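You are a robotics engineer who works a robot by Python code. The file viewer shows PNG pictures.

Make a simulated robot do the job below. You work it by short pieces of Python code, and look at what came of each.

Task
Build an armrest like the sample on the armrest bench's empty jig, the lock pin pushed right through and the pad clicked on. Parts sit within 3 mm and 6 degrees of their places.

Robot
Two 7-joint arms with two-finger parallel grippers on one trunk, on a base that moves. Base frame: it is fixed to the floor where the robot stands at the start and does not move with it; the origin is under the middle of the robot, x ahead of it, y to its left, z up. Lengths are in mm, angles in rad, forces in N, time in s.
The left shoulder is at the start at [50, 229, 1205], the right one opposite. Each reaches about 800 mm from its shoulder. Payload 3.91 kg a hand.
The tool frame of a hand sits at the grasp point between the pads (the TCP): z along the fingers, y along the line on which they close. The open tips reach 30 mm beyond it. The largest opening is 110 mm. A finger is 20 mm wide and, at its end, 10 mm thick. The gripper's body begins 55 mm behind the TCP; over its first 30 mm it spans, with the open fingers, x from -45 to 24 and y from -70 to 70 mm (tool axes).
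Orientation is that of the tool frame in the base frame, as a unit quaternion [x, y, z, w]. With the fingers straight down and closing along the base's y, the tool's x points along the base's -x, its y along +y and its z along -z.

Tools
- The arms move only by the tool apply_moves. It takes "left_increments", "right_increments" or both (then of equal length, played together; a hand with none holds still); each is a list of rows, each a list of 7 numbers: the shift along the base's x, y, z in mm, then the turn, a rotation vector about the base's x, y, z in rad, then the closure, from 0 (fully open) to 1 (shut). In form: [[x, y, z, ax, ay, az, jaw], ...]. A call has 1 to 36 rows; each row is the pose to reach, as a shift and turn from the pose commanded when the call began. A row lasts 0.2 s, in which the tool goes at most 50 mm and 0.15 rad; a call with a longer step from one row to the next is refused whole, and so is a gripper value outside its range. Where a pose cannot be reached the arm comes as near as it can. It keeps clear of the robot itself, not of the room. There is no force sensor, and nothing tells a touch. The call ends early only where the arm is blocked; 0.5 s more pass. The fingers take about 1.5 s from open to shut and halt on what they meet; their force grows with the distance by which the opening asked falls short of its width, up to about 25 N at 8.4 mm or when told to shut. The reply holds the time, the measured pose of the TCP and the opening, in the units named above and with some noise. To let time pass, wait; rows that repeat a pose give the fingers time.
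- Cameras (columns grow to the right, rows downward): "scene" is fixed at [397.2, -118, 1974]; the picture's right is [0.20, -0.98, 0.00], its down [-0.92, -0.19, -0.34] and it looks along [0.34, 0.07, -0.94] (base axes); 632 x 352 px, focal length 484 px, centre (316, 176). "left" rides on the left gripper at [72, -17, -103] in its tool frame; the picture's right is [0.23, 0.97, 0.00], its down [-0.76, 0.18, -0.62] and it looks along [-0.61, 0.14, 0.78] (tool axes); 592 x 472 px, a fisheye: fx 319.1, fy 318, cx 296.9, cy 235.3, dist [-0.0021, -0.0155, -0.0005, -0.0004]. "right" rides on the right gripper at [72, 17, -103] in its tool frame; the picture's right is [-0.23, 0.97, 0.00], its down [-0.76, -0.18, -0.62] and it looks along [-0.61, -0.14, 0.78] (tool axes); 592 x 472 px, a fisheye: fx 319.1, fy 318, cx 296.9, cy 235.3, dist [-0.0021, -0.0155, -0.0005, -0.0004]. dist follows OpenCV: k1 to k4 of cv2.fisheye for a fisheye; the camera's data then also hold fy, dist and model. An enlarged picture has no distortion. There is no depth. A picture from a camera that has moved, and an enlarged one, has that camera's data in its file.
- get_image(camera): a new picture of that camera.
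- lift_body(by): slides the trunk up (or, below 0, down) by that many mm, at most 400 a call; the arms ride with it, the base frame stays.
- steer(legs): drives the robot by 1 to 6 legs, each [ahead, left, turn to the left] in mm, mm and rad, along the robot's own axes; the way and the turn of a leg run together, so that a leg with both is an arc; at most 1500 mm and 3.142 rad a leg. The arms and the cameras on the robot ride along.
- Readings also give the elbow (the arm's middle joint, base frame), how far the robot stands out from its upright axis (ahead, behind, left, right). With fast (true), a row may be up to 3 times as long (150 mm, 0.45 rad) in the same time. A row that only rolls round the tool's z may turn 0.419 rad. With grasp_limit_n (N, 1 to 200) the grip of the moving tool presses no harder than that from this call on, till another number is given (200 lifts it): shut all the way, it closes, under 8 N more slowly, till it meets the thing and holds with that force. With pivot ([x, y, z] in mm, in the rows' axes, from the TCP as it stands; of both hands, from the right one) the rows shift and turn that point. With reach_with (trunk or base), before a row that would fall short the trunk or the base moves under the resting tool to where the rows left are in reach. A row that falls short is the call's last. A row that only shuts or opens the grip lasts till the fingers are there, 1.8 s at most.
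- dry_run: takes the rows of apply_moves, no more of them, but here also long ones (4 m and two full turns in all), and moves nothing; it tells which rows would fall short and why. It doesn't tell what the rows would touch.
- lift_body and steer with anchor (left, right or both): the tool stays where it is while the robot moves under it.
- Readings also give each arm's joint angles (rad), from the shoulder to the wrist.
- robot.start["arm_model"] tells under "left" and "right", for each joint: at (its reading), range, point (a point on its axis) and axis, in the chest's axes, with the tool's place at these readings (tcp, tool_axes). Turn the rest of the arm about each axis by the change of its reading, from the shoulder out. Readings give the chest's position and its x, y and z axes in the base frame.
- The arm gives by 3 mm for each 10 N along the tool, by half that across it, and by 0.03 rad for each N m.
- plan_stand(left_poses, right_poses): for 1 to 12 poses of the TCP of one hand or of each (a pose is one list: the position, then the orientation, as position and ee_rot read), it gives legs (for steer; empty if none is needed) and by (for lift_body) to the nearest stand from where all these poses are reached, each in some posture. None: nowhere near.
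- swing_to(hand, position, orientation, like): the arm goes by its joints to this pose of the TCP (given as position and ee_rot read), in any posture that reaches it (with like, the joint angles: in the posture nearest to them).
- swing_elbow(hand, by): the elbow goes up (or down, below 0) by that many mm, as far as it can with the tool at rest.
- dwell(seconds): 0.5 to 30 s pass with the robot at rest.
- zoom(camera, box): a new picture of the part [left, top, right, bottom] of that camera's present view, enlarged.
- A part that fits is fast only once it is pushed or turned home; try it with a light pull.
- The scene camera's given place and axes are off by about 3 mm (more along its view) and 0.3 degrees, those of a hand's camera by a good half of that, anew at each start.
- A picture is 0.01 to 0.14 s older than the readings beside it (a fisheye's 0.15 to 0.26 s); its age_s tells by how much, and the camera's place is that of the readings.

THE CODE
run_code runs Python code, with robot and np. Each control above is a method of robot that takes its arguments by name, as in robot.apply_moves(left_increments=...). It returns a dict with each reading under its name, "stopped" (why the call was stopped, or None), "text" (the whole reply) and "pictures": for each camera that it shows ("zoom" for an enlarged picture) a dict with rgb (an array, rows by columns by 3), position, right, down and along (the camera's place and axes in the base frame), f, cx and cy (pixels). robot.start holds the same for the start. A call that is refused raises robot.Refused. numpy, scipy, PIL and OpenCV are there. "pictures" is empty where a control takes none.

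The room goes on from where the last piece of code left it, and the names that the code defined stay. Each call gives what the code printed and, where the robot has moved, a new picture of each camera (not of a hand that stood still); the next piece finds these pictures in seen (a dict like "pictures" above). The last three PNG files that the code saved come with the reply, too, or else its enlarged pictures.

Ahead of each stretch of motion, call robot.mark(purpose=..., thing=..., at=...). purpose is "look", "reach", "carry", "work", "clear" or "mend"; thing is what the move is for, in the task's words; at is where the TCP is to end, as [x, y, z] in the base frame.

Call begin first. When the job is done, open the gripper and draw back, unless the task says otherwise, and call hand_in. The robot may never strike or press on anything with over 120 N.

Request:
begin()

```text
The code runs in /workdir/runs/start0.
t: 0.0
left_position: [376.4, 178.0, 1188.7]
left_ee_rot: [0.0, 1.0, 0.0, 0.001]
left_opening: 109.9
left_joint angles: [1.775, 0.785, -1.223, 1.96, -1.23, 1.958, -1.874]
left_elbow: [274.6, 437.2, 1258.5]
right_position: [332.9, -120.0, 1231.5]
right_ee_rot: [0.0, 1.0, 0.0, 0.0]
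right_opening: 110.3
right_joint angles: [1.84, 0.586, -1.119, 1.967, -1.091, 2.011, -1.6]
right_elbow: [305.6, -383.4, 1286.5]
trunk travel left (down, up): [-425.0, 78.0]
robot x, y, heading: [-4.2, -0.7, -0.001]
stands out: [422.0, 295.0, 502.0, 454.0]
chest position: [-0.9, -0.3, 1204.1]
chest axes: [[1.0, 0.0, 0.0], [0.0, 1.0, 0.0], [0.0, 0.0, 1.0]]
at 0 s; pictures: scene, right, left
```

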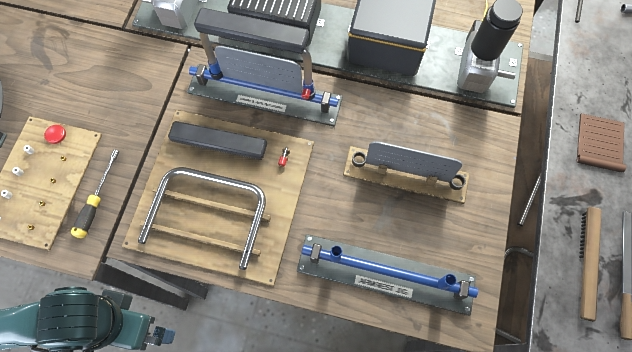

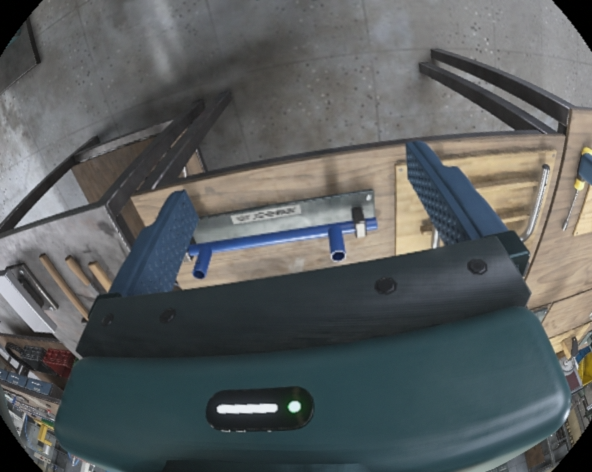

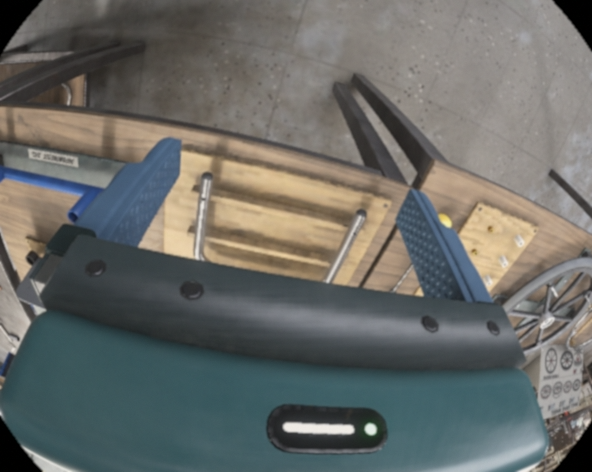

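```python
import json
print(robot.start.keys())
print(robot.start['arm_model'])
for k,v in robot.start['pictures'].items():
    print(k,{a:(b if a!='rgb' else b.shape) for a,b in v.items()})
from PIL import Image
Z={}
def zoom(cam,box,name):
    r=robot.zoom(camera=cam,box=box)
    p=r['pictures']['zoom']; Z[name]=p
    Image.fromarray(p['rgb']).save(name+'.png')
    print(name,p['rgb'].shape,{a:b for a,b in p.items() if a!='rgb'})
    return p
zoom('scene',[180,0,350,130],'sample')
zoom('scene',[115,100,325,290],'tray')
zoom('scene',[290,125,490,325],'jig')
```

```text
dict_keys(['stopped', 'text', 't', 'left_position', 'left_ee_rot', 'left_opening', 'left_joint angles', 'left_elbow', 'right_position', 'right_ee_rot', 'right_opening', 'right_joint angles', 'right_elbow', 'trunk travel left (down, up)', 'robot x, y, heading', 'stands out', 'chest position', 'chest axes', 'pictures', 'arm_model'])
{'left': {'at': [1.775, 0.78557, -1.22435, 1.95966, -1.23046, 1.95826, -1.87396], 'range': [[-1.15192, 2.96706], [-0.40143, 2.56563], [-2.56563, 2.56563], [0.03491, 2.51327], [-2.86234, 2.86234], [-2.00713, 2.00713], [-3.00197, 3.00197]], 'point': [[50.0, 164.6, 0.0], [50.0, 229.0, 0.0], [114.4, 294.8, 13.3], [276.3, 434.9, 53.8], [320.0, 358.2, 96.3], [376.4, 177.9, 173.5], [376.5, 177.9, 118.5]], 'axis': [[0.0, -1.0, 0.0], [-0.2028, 0.0, 0.9792], [-0.6923, -0.7072, -0.1434], [0.426, -0.2401, -0.8723], [-0.2765, 0.8835, -0.3781], [0.9543, 0.299, 0.001], [-0.001, 0.0001, 1.0]], 'slides': [False, False, False, False, False, False, False], 'tcp': [376.6, 177.9, -16.5], 'tool_axes': [[-1.0, -0.0004, -0.001], [-0.0004, 1.0, -0.0001], [0.001, -0.0001, -1.0]]}, 'right': {'at': [1.83958, 0.58713, -1.11876, 1.96629, -1.09101, 2.00992, -1.60047], 'range': [[-1.15192, 2.96706], [-0.40143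, 2.56563], [-2.56563, 2.56563], [0.03491, 2.51327], [-2.86234, 2.86234], [-2.00713, 2.00713], [-3.00197, 3.00197]], 'point': [[50.0, -164.6, 0.0], [50.0, -229.0, 0.0], [124.6, -280.5, 20.6], [306.1, -385.7, 79.6], [326.3, -303.4, 128.8], [331.9, -118.8, 215.6], [331.8, -118.8, 160.6]], 'axis': [[0.0, -1.0, 0.0], [0.2656, 0.0, -0.9641], [0.8027, -0.554, 0.2211], [-0.4721, -0.3636, 0.803], [0.0272, 0.9045, 0.4255], [-0.9996, 0.0297, 0.0006], [-0.0006, 0.0004, -1.0]], 'slides': [False, False, False, False, False, False, False], 'tcp': [331.8, -118.8, 25.6], 'tool_axes': [[-1.0, 0.0001, 0.0006], [0.0001, 1.0, 0.0004], [-0.0006, 0.0004, -1.0]]}}
scene {'position': array([ 397.2, -118. , 1974. ]), 'right': array([ 0.2037, -0.979 ,  0.    ]), 'down': array([-0.9195, -0.1914, -0.3434]), 'along': array([ 0.3362,  0.07  , -0.9392]), 'f': 483.6, 'cx': 316.0, 'cy': 176.0, 'age_s': 0.035, 'rgb': (352, 632, 3)}
right {'position': array([ 259.3, -103.6, 1334. ]), 'right': array([0.2274, 0.9738, 0.0013]), 'down': array([ 0.7617, -0.1787,  0.6227]), 'along': array([ 0.6066, -0.1406, -0.7825]), 'f': 319.1, 'cx': 296.9, 'cy': 235.3, 'fy': 318.0, 'dist': array([-0.0021, -0.0155, -0.0005, -0.0004]), 'model': 'fisheye', 'age_s': 0.189, 'rgb': (472, 592, 3)}
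left {'position': array([ 304.4,  161.7, 1291.8]), 'right': array([-0.2274,  0.9738,  0.0012]), 'down': array([0.7612, 0.1769, 0.6239]), 'along': array([ 0.6073,  0.1428, -0.7815]), 'f': 319.1, 'cx': 296.9, 'cy': 235.3, 'fy': 318.0, 'dist': array([-0.0021, -0.0155, -0.0005, -0.0004]), 'model': 'fisheye', 'age_s': 0.219, 'rgb': (472, 592, 3)}
sample (352, 632, 3) {'position': array([ 397.2, -118. , 1974. ]), 'right': array([ 0.2037, -0.979 ,  0.    ]), 'down': array([-0.9195, -0.1914, -0.3434]), 'along': array([ 0.3362,  0.07  , -0.9392]), 'f': 1309.3, 'cx': 454.1, 'cy': 476.6, 'age_s': 0.035}
tray (352, 632, 3) {'position': array([ 397.2, -118. , 1974. ]), 'right': array([ 0.2037, -0.979 ,  0.    ]), 'down': array([-0.9195, -0.1914, -0.3434]), 'along': array([ 0.3362,  0.07  , -0.9392]), 'f': 895.9, 'cx': 493.9, 'cy': 140.8, 'age_s': 0.035}
jig (352, 632, 3) {'position': array([ 397.2, -118. , 1974. ]), 'right': array([ 0.2037, -0.979 ,  0.    ]), 'down': array([-0.9195, -0.1914, -0.3434]), 'along': array([ 0.3362,  0.07  , -0.9392]), 'f': 851.1, 'cx': 185.8, 'cy': 89.8, 'age_s': 0.035}
at 0 s; pictures: sample.png, tray.png, jig.png
```

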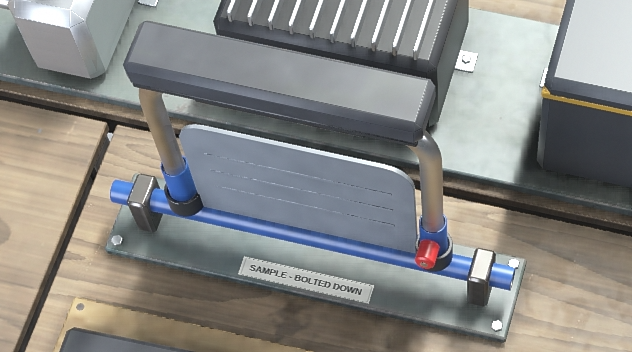

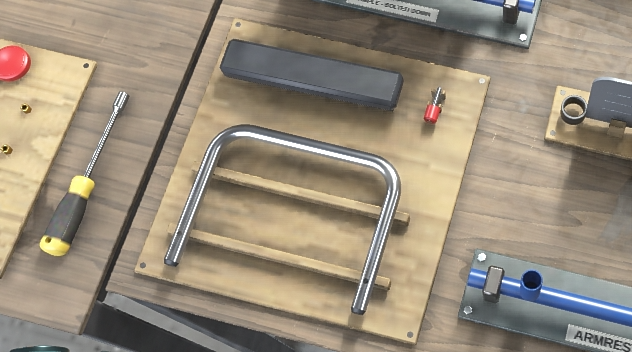

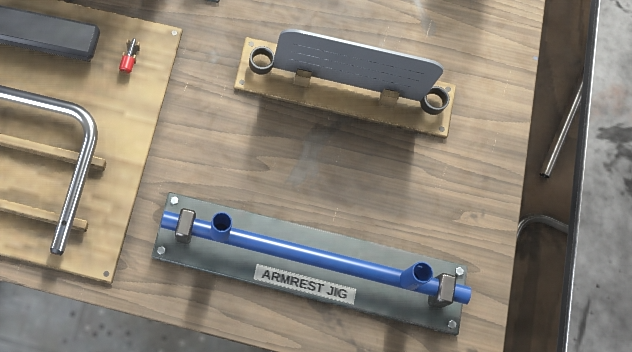

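```python
zoom('scene',[275,62,345,122],'s_pin')
zoom('scene',[180,35,250,100],'s_left')
zoom('scene',[180,0,325,70],'s_pad')
```

```text
s_pin (352, 632, 3) {'position': array([ 397.2, -118. , 1974. ]), 'right': array([ 0.2037, -0.979 ,  0.    ]), 'down': array([-0.9195, -0.1914, -0.3434]), 'along': array([ 0.3362,  0.07  , -0.9392]), 'f': 2836.9, 'cx': 351.2, 'cy': 668.8, 'age_s': 0.035}
s_left (352, 632, 3) {'position': array([ 397.2, -118. , 1974. ]), 'right': array([ 0.2037, -0.979 ,  0.    ]), 'down': array([-0.9195, -0.1914, -0.3434]), 'along': array([ 0.3362,  0.07  , -0.9392]), 'f': 2618.6, 'cx': 863.0, 'cy': 763.6, 'age_s': 0.035}
s_pad (352, 632, 3) {'position': array([ 397.2, -118. , 1974. ]), 'right': array([ 0.2037, -0.979 ,  0.    ]), 'down': array([-0.9195, -0.1914, -0.3434]), 'along': array([ 0.3362,  0.07  , -0.9392]), 'f': 2107.6, 'cx': 592.8, 'cy': 767.1, 'age_s': 0.035}
at 0 s; pictures: s_pin.png, s_left.png, s_pad.png
```

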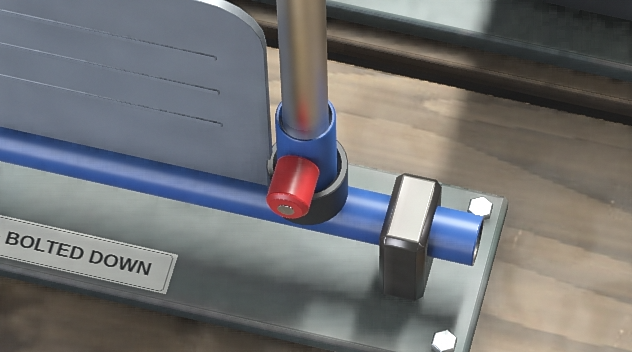

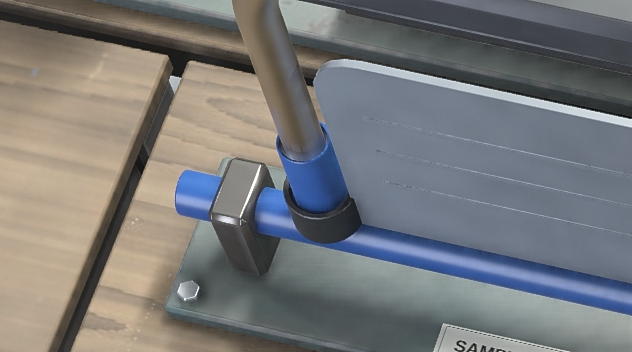

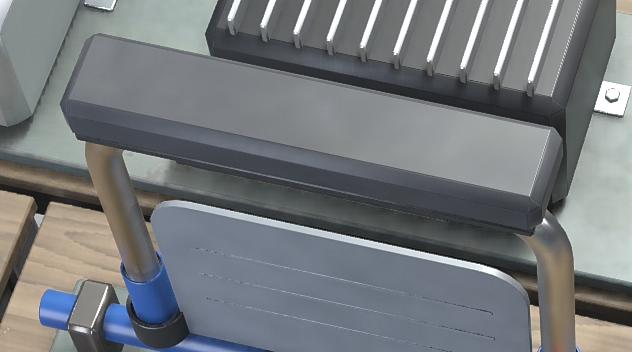

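```python
zoom('scene',[255,130,315,185],'pin')
zoom('scene',[340,135,475,210],'panel')
zoom('scene',[160,110,280,175],'pad')
```

```text
pin (352, 632, 3) {'position': array([ 397.2, -118. , 1974. ]), 'right': array([ 0.2037, -0.979 ,  0.    ]), 'down': array([-0.9195, -0.1914, -0.3434]), 'along': array([ 0.3362,  0.07  , -0.9392]), 'f': 3094.8, 'cx': 514.4, 'cy': 294.4, 'age_s': 0.035}
panel (352, 632, 3) {'position': array([ 397.2, -118. , 1974. ]), 'right': array([ 0.2037, -0.979 ,  0.    ]), 'down': array([-0.9195, -0.1914, -0.3434]), 'along': array([ 0.3362,  0.07  , -0.9392]), 'f': 2263.8, 'cx': -112.4, 'cy': 192.4, 'age_s': 0.035}
pad (352, 632, 3) {'position': array([ 397.2, -118. , 1974. ]), 'right': array([ 0.2037, -0.979 ,  0.    ]), 'down': array([-0.9195, -0.1914, -0.3434]), 'along': array([ 0.3362,  0.07  , -0.9392]), 'f': 2546.7, 'cx': 821.6, 'cy': 352.4, 'age_s': 0.035}
at 0 s; pictures: pin.png, panel.png, pad.png
```

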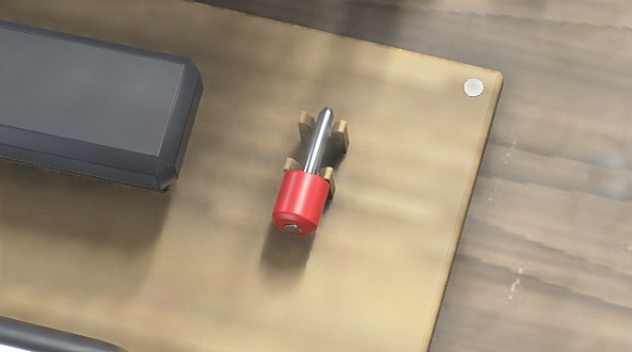

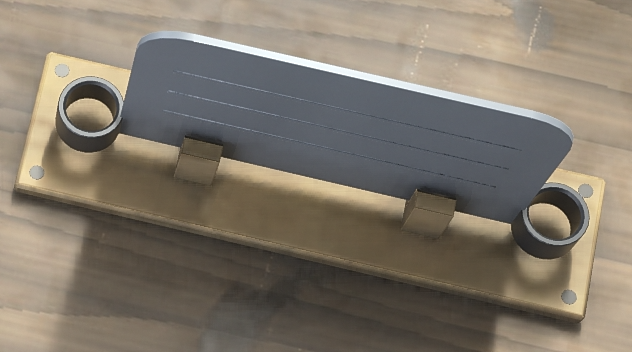

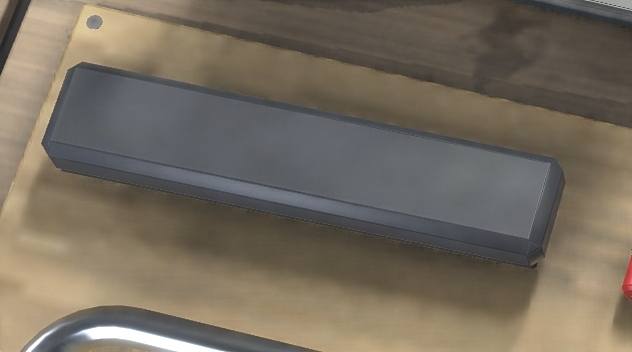

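```python
zoom('scene',[295,225,375,280],'jigL')
zoom('scene',[410,255,490,315],'jigR')
zoom('scene',[205,210,295,285],'legR')
```

```text
jigL (352, 632, 3) {'position': array([ 397.2, -118. , 1974. ]), 'right': array([ 0.2037, -0.979 ,  0.    ]), 'down': array([-0.9195, -0.1914, -0.3434]), 'along': array([ 0.3362,  0.07  , -0.9392]), 'f': 3094.8, 'cx': 194.4, 'cy': -313.6, 'age_s': 0.035}
jigR (352, 632, 3) {'position': array([ 397.2, -118. , 1974. ]), 'right': array([ 0.2037, -0.979 ,  0.    ]), 'down': array([-0.9195, -0.1914, -0.3434]), 'along': array([ 0.3362,  0.07  , -0.9392]), 'f': 2836.9, 'cx': -470.1, 'cy': -463.5, 'age_s': 0.035}
legR (352, 632, 3) {'position': array([ 397.2, -118. , 1974. ]), 'right': array([ 0.2037, -0.979 ,  0.    ]), 'down': array([-0.9195, -0.1914, -0.3434]), 'along': array([ 0.3362,  0.07  , -0.9392]), 'f': 2269.5, 'cx': 625.8, 'cy': -159.6, 'age_s': 0.035}
at 0 s; pictures: jigL.png, jigR.png, legR.png
```

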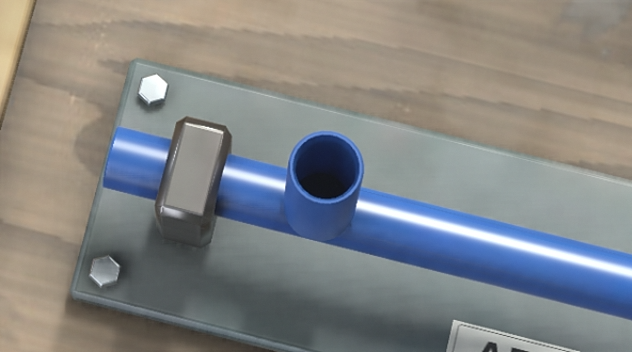

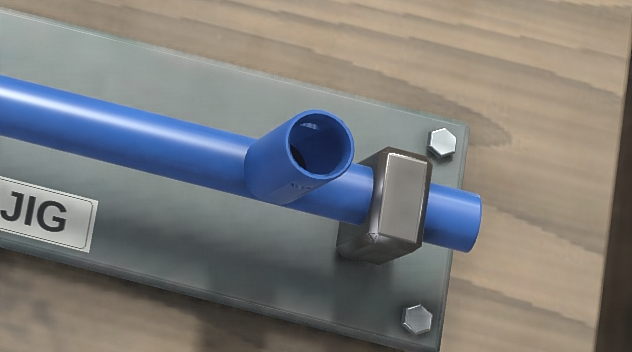

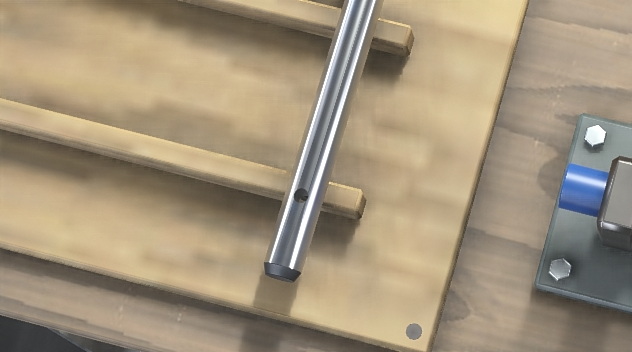

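```python
zoom('right',[300,175,400,275],'r_jigL')
zoom('right',[170,195,270,295],'r_jigR')
zoom('scene',[125,160,215,255],'legL')
```

```text
r_jigL (592, 592, 3) {'position': array([ 259.3, -103.6, 1334. ]), 'right': array([0.2274, 0.9738, 0.0013]), 'down': array([ 0.7617, -0.1787,  0.6227]), 'along': array([ 0.6066, -0.1406, -0.7825]), 'f': 1797.9, 'cx': -17.9, 'cy': 358.0, 'age_s': 0.189}
r_jigR (592, 592, 3) {'position': array([ 259.3, -103.6, 1334. ]), 'right': array([0.2274, 0.9738, 0.0013]), 'down': array([ 0.7617, -0.1787,  0.6227]), 'along': array([ 0.6066, -0.1406, -0.7825]), 'f': 1734.4, 'cx': 738.3, 'cy': 238.5, 'age_s': 0.189}
legL (352, 632, 3) {'position': array([ 397.2, -118. , 1974. ]), 'right': array([ 0.2037, -0.979 ,  0.    ]), 'down': array([-0.9195, -0.1914, -0.3434]), 'along': array([ 0.3362,  0.07  , -0.9392]), 'f': 1791.7, 'cx': 857.0, 'cy': 59.3, 'age_s': 0.035}
at 0 s; pictures: r_jigL.png, r_jigR.png, legL.png
```

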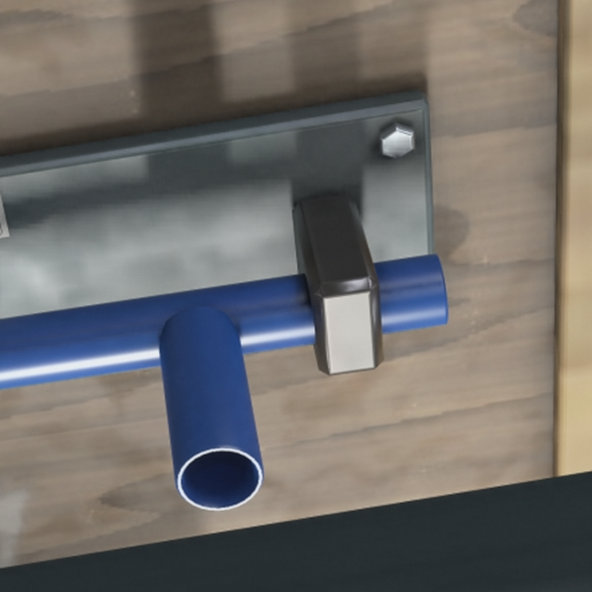

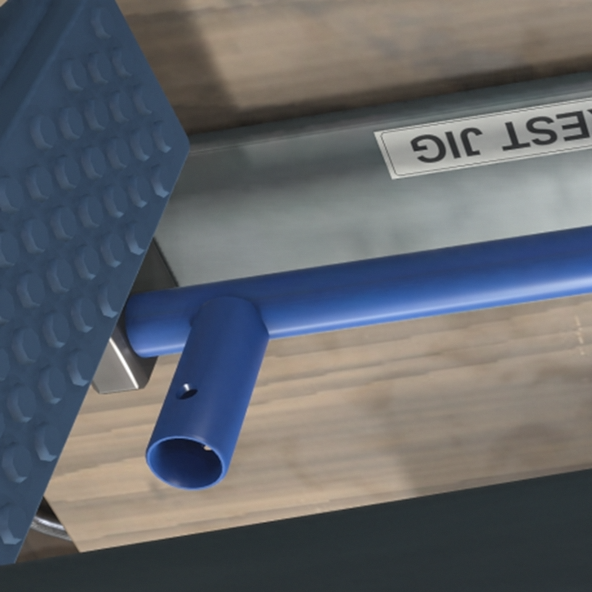

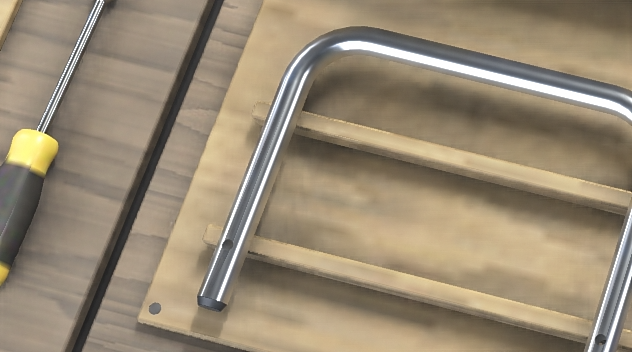

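```python
zoom('left',[150,140,270,270],'l_legR')
zoom('left',[300,170,420,300],'l_legL')
zoom('left',[0,120,140,280],'l_jig')
```

```text
l_legR (592, 592, 3) {'position': array([ 304.4,  161.7, 1291.8]), 'right': array([-0.2274,  0.9738,  0.0012]), 'down': array([0.7612, 0.1769, 0.6239]), 'along': array([ 0.6073,  0.1428, -0.7815]), 'f': 1306.8, 'cx': 687.3, 'cy': 437.1, 'age_s': 0.219}
l_legL (592, 592, 3) {'position': array([ 304.4,  161.7, 1291.8]), 'right': array([-0.2274,  0.9738,  0.0012]), 'down': array([0.7612, 0.1769, 0.6239]), 'along': array([ 0.6073,  0.1428, -0.7815]), 'f': 1353.5, 'cx': 9.8, 'cy': 297.4, 'age_s': 0.219}
l_jig (592, 592, 3) {'position': array([ 304.4,  161.7, 1291.8]), 'right': array([-0.2274,  0.9738,  0.0012]), 'down': array([0.7612, 0.1769, 0.6239]), 'along': array([ 0.6073,  0.1428, -0.7815]), 'f': 607.8, 'cx': 919.3, 'cy': 410.8, 'age_s': 0.219}
at 0 s; pictures: l_legR.png, l_legL.png, l_jig.png
```

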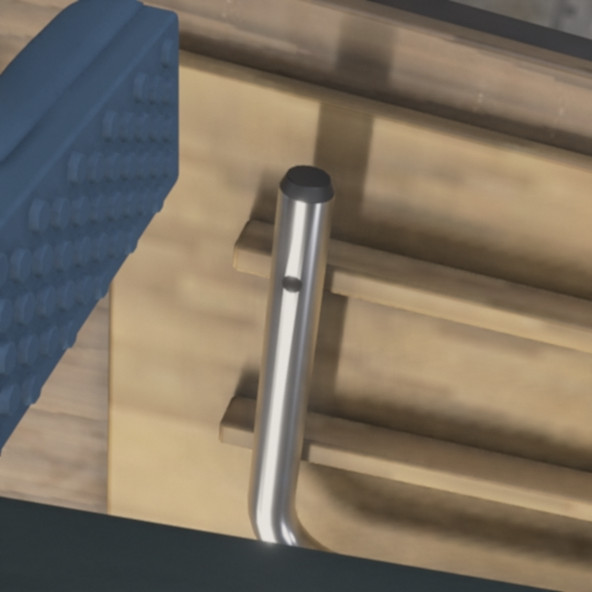

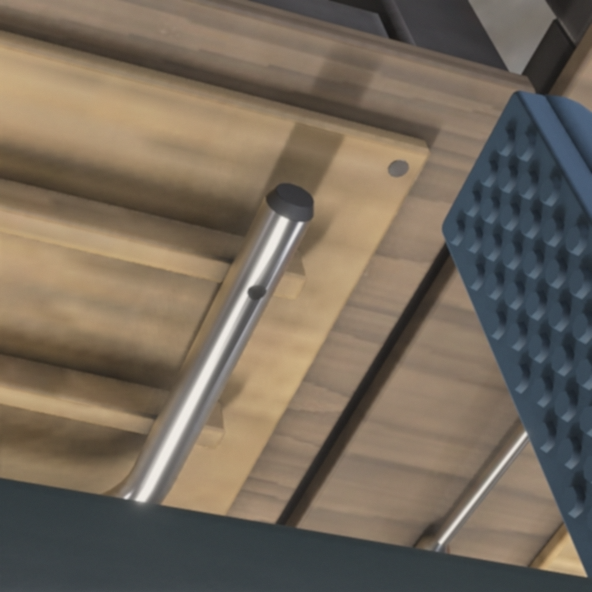

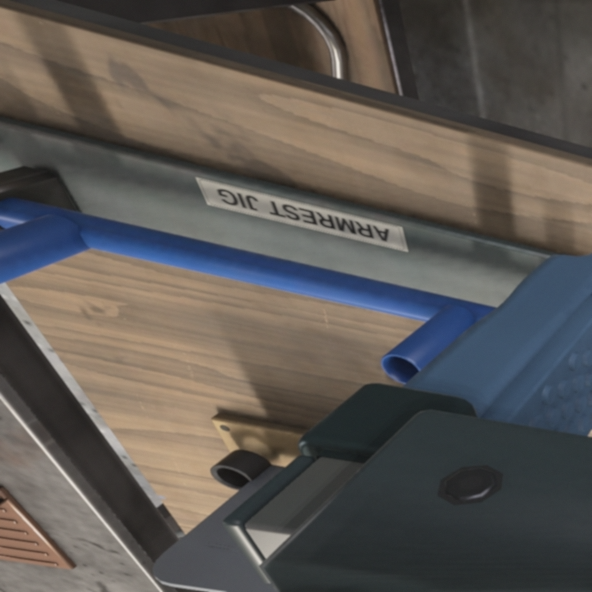

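```python
import cv2
np.set_printoptions(precision=1,suppress=True,linewidth=150)
def ray(p,uv):
    u,v=uv
    x=(u-p['cx'])/p['f']; y=(v-p['cy'])/p.get('fy',p['f'])
    if p.get('model')=='fisheye':
        td=np.hypot(x,y); k=p['dist']; t=td
        for _ in range(20):
            t=t-(t*(1+k[0]*t**2+k[1]*t**4+k[2]*t**6+k[3]*t**8)-td)/(1+3*k[0]*t**2+5*k[1]*t**4+7*k[2]*t**6+9*k[3]*t**8)
        d=(np.sin(t)*x/td)*p['right']+(np.sin(t)*y/td)*p['down']+np.cos(t)*p['along']
    else:
        d=x*p['right']+y*p['down']+p['along']
    return np.array(p['position'],float),d/np.linalg.norm(d)
def proj(p,X):
    X=np.asarray(X,float); d=X-p['position']
    x=d@p['right'];y=d@p['down'];z=d@p['along']
    if p.get('model')=='fisheye':
        r=np.hypot(x,y);t=np.arctan2(r,z);k=p['dist']
        td=t*(1+k[0]*t**2+k[1]*t**4+k[2]*t**6+k[3]*t**8)
        return np.stack([p['cx']+p['f']*td*x/r,p['cy']+p['fy']*td*y/r],-1)
    return np.stack([p['cx']+p['f']*x/z,p['cy']+p.get('fy',p['f'])*y/z],-1)
def tri(*obs):
    A=np.zeros((3,3));b=np.zeros(3);R=[]
    for p,uv in obs:
        if isinstance(p,str):p=Z[p]
        o,d=ray(p,uv);M=np.eye(3)-np.outer(d,d);A+=M;b+=M@o;R.append((o,M))
    X=np.linalg.solve(A,b)
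    return X,np.array([np.linalg.norm(M@(X-o)) for o,M in R])
def onz(p,uv,z):
    if isinstance(p,str):p=Z[p]
    o,d=ray(p,uv);return o+d*(z-o[2])/d[2]
def onx(p,uv,x):
    if isinstance(p,str):p=Z[p]
    o,d=ray(p,uv);return o+d*(x-o[0])/d[0]
print('sockL',tri(('jigL',(326,167)),('r_jigL',(220,479))))
print('sockR',tri(('jigR',(320,144)),('r_jigR',(186,463))))
print('boltL near',tri(('jigL',(105,271)),('r_jigL',(397,141))))
print('clampL top',tri(('jigL',(193,165)),('r_jigL',(350,332))))
print('legR hole',tri(('legR',(301,196)),('l_legR',(291,284))))
print('legL hole',tri(('legL',(228,244)),('l_legL',(256,292))))
print('tray nail',tri(('legL',(154,309)),('l_legL',(398,168))))
print('legR tip',tri(('legR',(281,277)),('l_legR',(307,177))))
print('legL tip',tri(('legL',(210,307)),('l_legL',(291,194))))
```

```text
sockL (array([ 602.9, -117.4,  964.1]), array([2., 2.]))
sockR (array([ 595.2, -359.2,  959.7]), array([3.3, 3.3]))
boltL near (array([570.1, -47.5, 864.5]), array([1.8, 1.8]))
clampL top (array([605.5, -72.3, 907.4]), array([1.8, 1.8]))
legR hole (array([575.7,  79.6, 894.4]), array([2.1, 2.1]))
legL hole (array([584.4, 318.3, 901.1]), array([2.4, 2.4]))
tray nail (array([540.6, 363.4, 868.1]), array([2.3, 2.3]))
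legR tip (array([537.8,  81. , 883.8]), array([2.2, 2.2]))
legL tip (array([545.9, 319.4, 892.2]), array([2., 2.]))
at 0 s; pictures: none, as the robot has not moved
```

```python
def mosaic(box,s=6,cam='scene'):
    l,t,r,b=box
    W=int((r-l)*s);H=int((b-t)*s)
    out=np.zeros((H,W,3),np.uint8)
    base=robot.start['pictures']['scene']
    P={k:base[k] for k in ['position','right','down','along']}
    P.update(f=base['f']*s,cx=(base['cx']-l)*s,cy=(base['cy']-t)*s)
    w=632/s;h=352/s
    for y in np.arange(t,b,h-2):
        for x in np.arange(l,r,w-2):
            x0=min(x,632-w);y0=min(y,352-h)
            p=robot.zoom(camera=cam,box=[float(x0),float(y0),float(x0+w),float(y0+h)])['pictures']['zoom']
            k=P['f']/p['f']
            M=np.array([[k,0,P['cx']-k*p['cx']],[0,k,P['cy']-k*p['cy']]])
            im=cv2.warpAffine(p['rgb'],M,(W,H),flags=cv2.INTER_CUBIC)
            m=cv2.warpAffine(np.ones(p['rgb'].shape[:2],np.uint8),M,(W,H),flags=cv2.INTER_NEAREST)
            m=cv2.erode(m,np.ones((5,5),np.uint8))>0
            out[m]=im[m]
    P['rgb']=out
    return P
Z['M0']=mosaic([110,0,500,330])
def crop(p,box,k,name,grid=True):
    if isinstance(p,str):p=Z[p]
    l,t,r,b=box
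    M=np.array([[k,0,-l*k],[0,k,-t*k]],float)
    im=cv2.warpAffine(p['rgb'],M,(int((r-l)*k),int((b-t)*k)),flags=cv2.INTER_CUBIC)
    q=dict(p);q['rgb']=im;q['f']=p['f']*k;q['cx']=(p['cx']-l)*k;q['cy']=(p['cy']-t)*k
    if 'fy' in p:q['fy']=p['fy']*k
    Z[name]=q
    Image.fromarray(im).save(name+'.png')
    return q
Image.fromarray(Z['M0']['rgb']).save('M0.png')
crop('M0',[440,0,1440,780],1.4,'smp')
r=robot.get_image(camera='right');print(r['text']); print(r.keys())
r=robot.get_image(camera='right');print(r['pictures']['right']['position'],r['pictures']['right']['along'])
```

```text
taken
dict_keys(['stopped', 'text', 'taken', 'pictures'])
[ 259.3 -103.6 1334. ] [ 0.6 -0.1 -0.8]
at 0 s; pictures: smp.png
```

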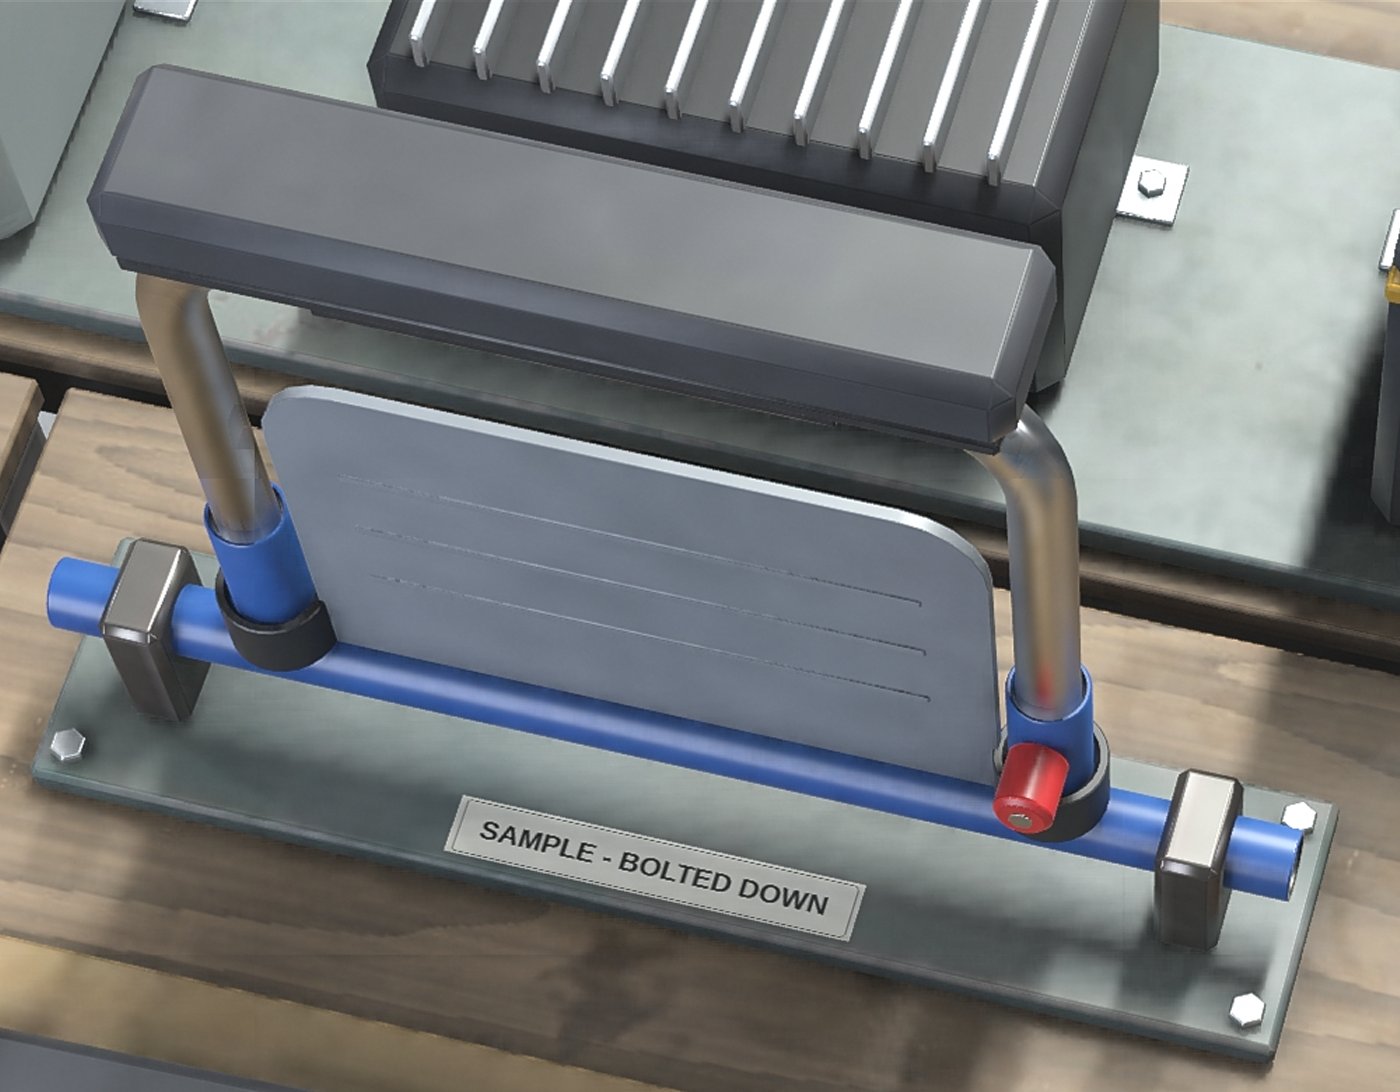

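```python
crop('M0',[1080,1350,2250,1920],1.3,'jg')
crop('M0',[1380,800,2200,1260],1.8,'pn')
crop('M0',[40,640,1260,1740],1.2,'tr')
for z in (950,955,960,965,970):
    a=onz('jigL',(326,167),z);b=onz('jigR',(320,144),z);print(z,a,b,np.linalg.norm(a-b))
```

```text
950 [ 605.7 -119.4  950. ] [ 595.4 -364.4  950. ] 245.17545129864578
955 [ 604.7 -119.4  955. ] [ 594.4 -363.2  955. ] 243.9783055403516
960 [ 603.6 -119.4  960. ] [ 593.5 -362.   960. ] 242.7811597820575
965 [ 602.6 -119.4  965. ] [ 592.5 -360.7  965. ] 241.5840140237633
970 [ 601.6 -119.4  970. ] [ 591.5 -359.5  970. ] 240.3868682654692
at 0 s; pictures: jg.png, pn.png, tr.png
```

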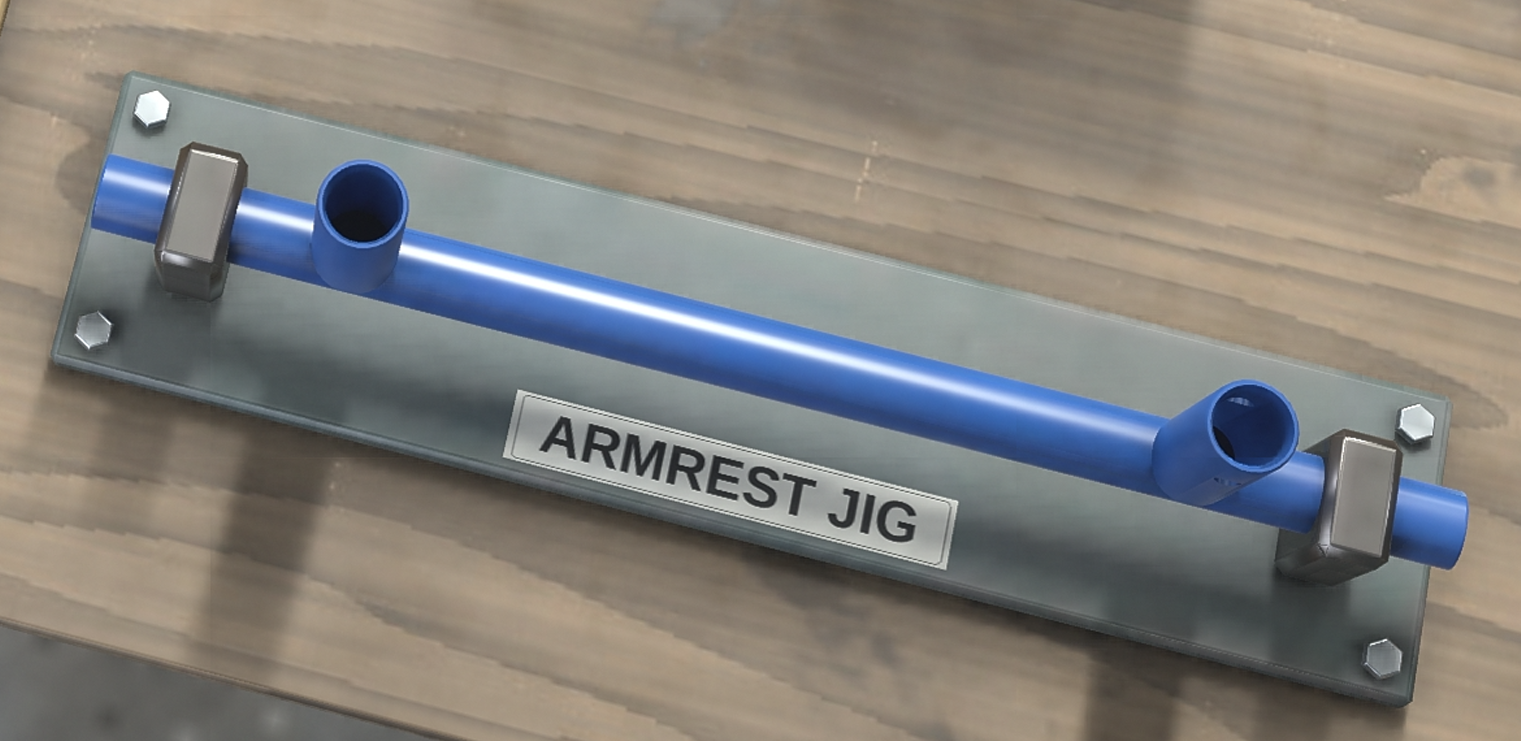

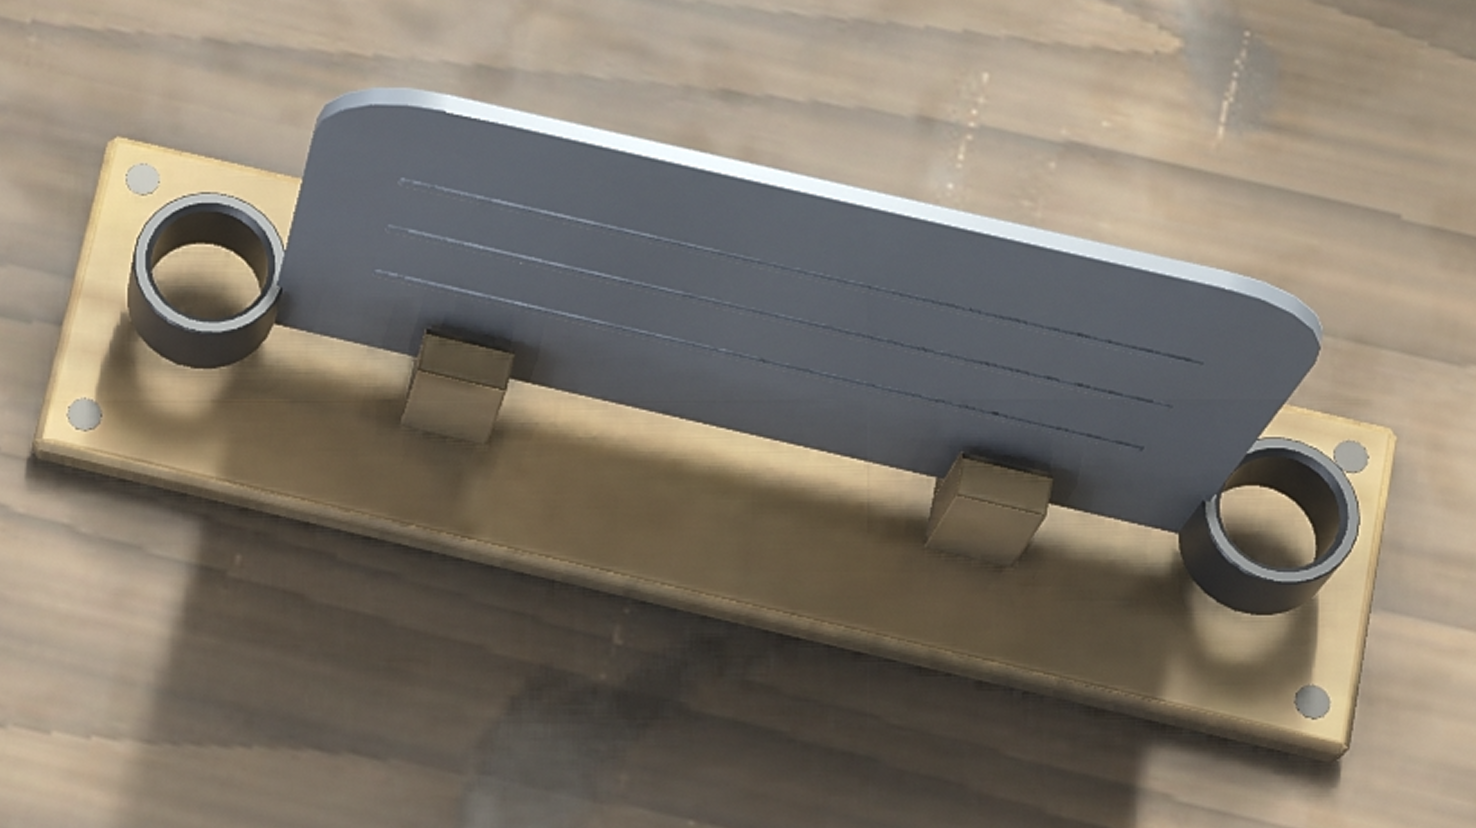

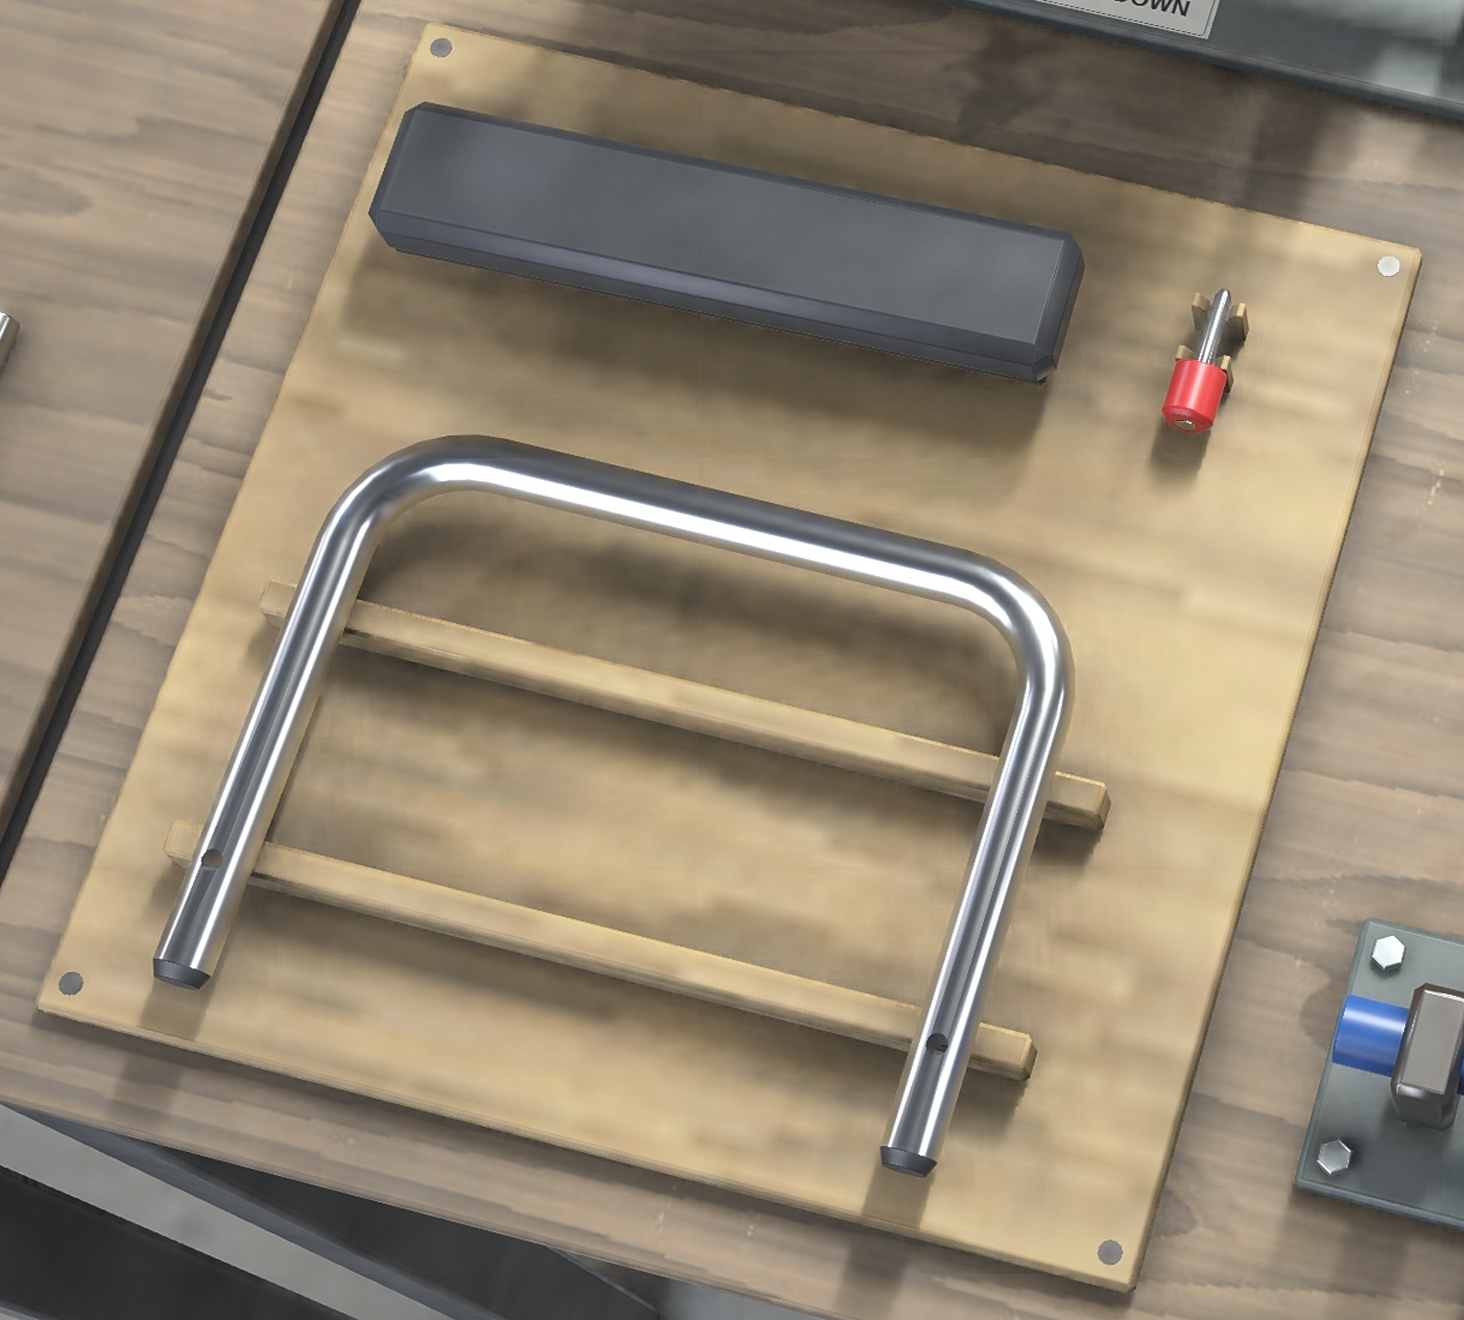

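```python
zoom('right',[380,140,480,260],'r_trayR')
zoom('right',[490,130,592,250],'r_trayL')
zoom('right',[220,180,320,260],'r_lab')
```

```text
r_trayR (592, 592, 3) {'position': array([ 259.3, -103.6, 1334. ]), 'right': array([0.2, 1. , 0. ]), 'down': array([ 0.8, -0.2,  0.6]), 'along': array([ 0.6, -0.1, -0.8]), 'f': 1346.6, 'cx': -337.4, 'cy': 473.3, 'age_s': 0.189}
r_trayL (592, 592, 3) {'position': array([ 259.3, -103.6, 1334. ]), 'right': array([0.2, 1. , 0. ]), 'down': array([ 0.8, -0.2,  0.6]), 'along': array([ 0.6, -0.1, -0.8]), 'f': 764.6, 'cx': -531.4, 'cy': 470.7, 'age_s': 0.189}
r_lab (592, 592, 3) {'position': array([ 259.3, -103.6, 1334. ]), 'right': array([0.2, 1. , 0. ]), 'down': array([ 0.8, -0.2,  0.6]), 'along': array([ 0.6, -0.1, -0.8]), 'f': 1840.4, 'cx': 456.9, 'cy': 387.5, 'age_s': 0.189}
at 0 s; pictures: r_trayR.png, r_trayL.png, r_lab.png
```

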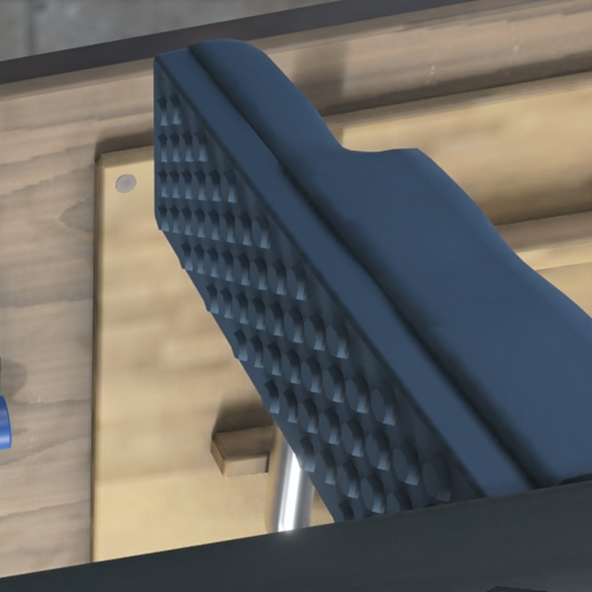

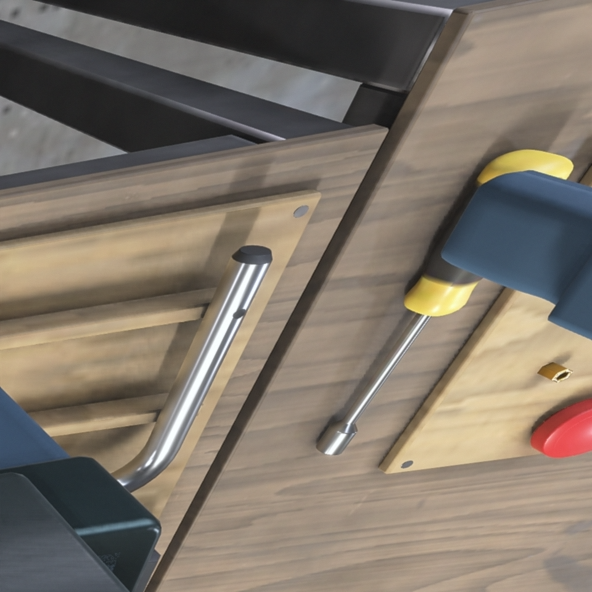

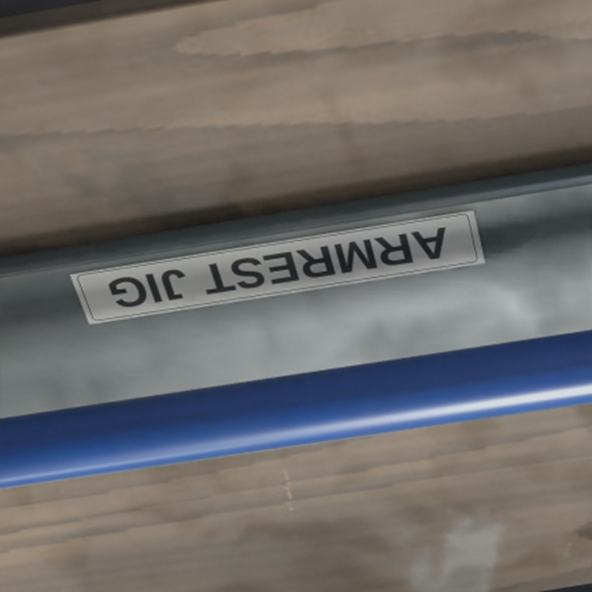

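```python
zoom('left',[10,125,100,200],'l_lab')
zoom('left',[440,190,550,300],'l_board')
zoom('scene',[0,110,110,255],'s_board')
```

```text
l_lab (592, 592, 3) {'position': array([ 304.4,  161.7, 1291.8]), 'right': array([-0.2,  1. ,  0. ]), 'down': array([0.8, 0.2, 0.6]), 'along': array([ 0.6,  0.1, -0.8]), 'f': 875.8, 'cx': 1219.0, 'cy': 587.3, 'age_s': 0.219}
l_board (592, 592, 3) {'position': array([ 304.4,  161.7, 1291.8]), 'right': array([-0.2,  1. ,  0. ]), 'down': array([0.8, 0.2, 0.6]), 'along': array([ 0.6,  0.1, -0.8]), 'f': 1040.1, 'cx': -501.1, 'cy': 252.8, 'age_s': 0.219}
s_board (352, 632, 3) {'position': array([ 397.2, -118. , 1974. ]), 'right': array([ 0.2, -1. ,  0. ]), 'down': array([-0.9, -0.2, -0.3]), 'along': array([ 0.3,  0.1, -0.9]), 'f': 1173.9, 'cx': 767.1, 'cy': 160.2, 'age_s': 0.035}
at 0 s; pictures: l_lab.png, l_board.png, s_board.png
```

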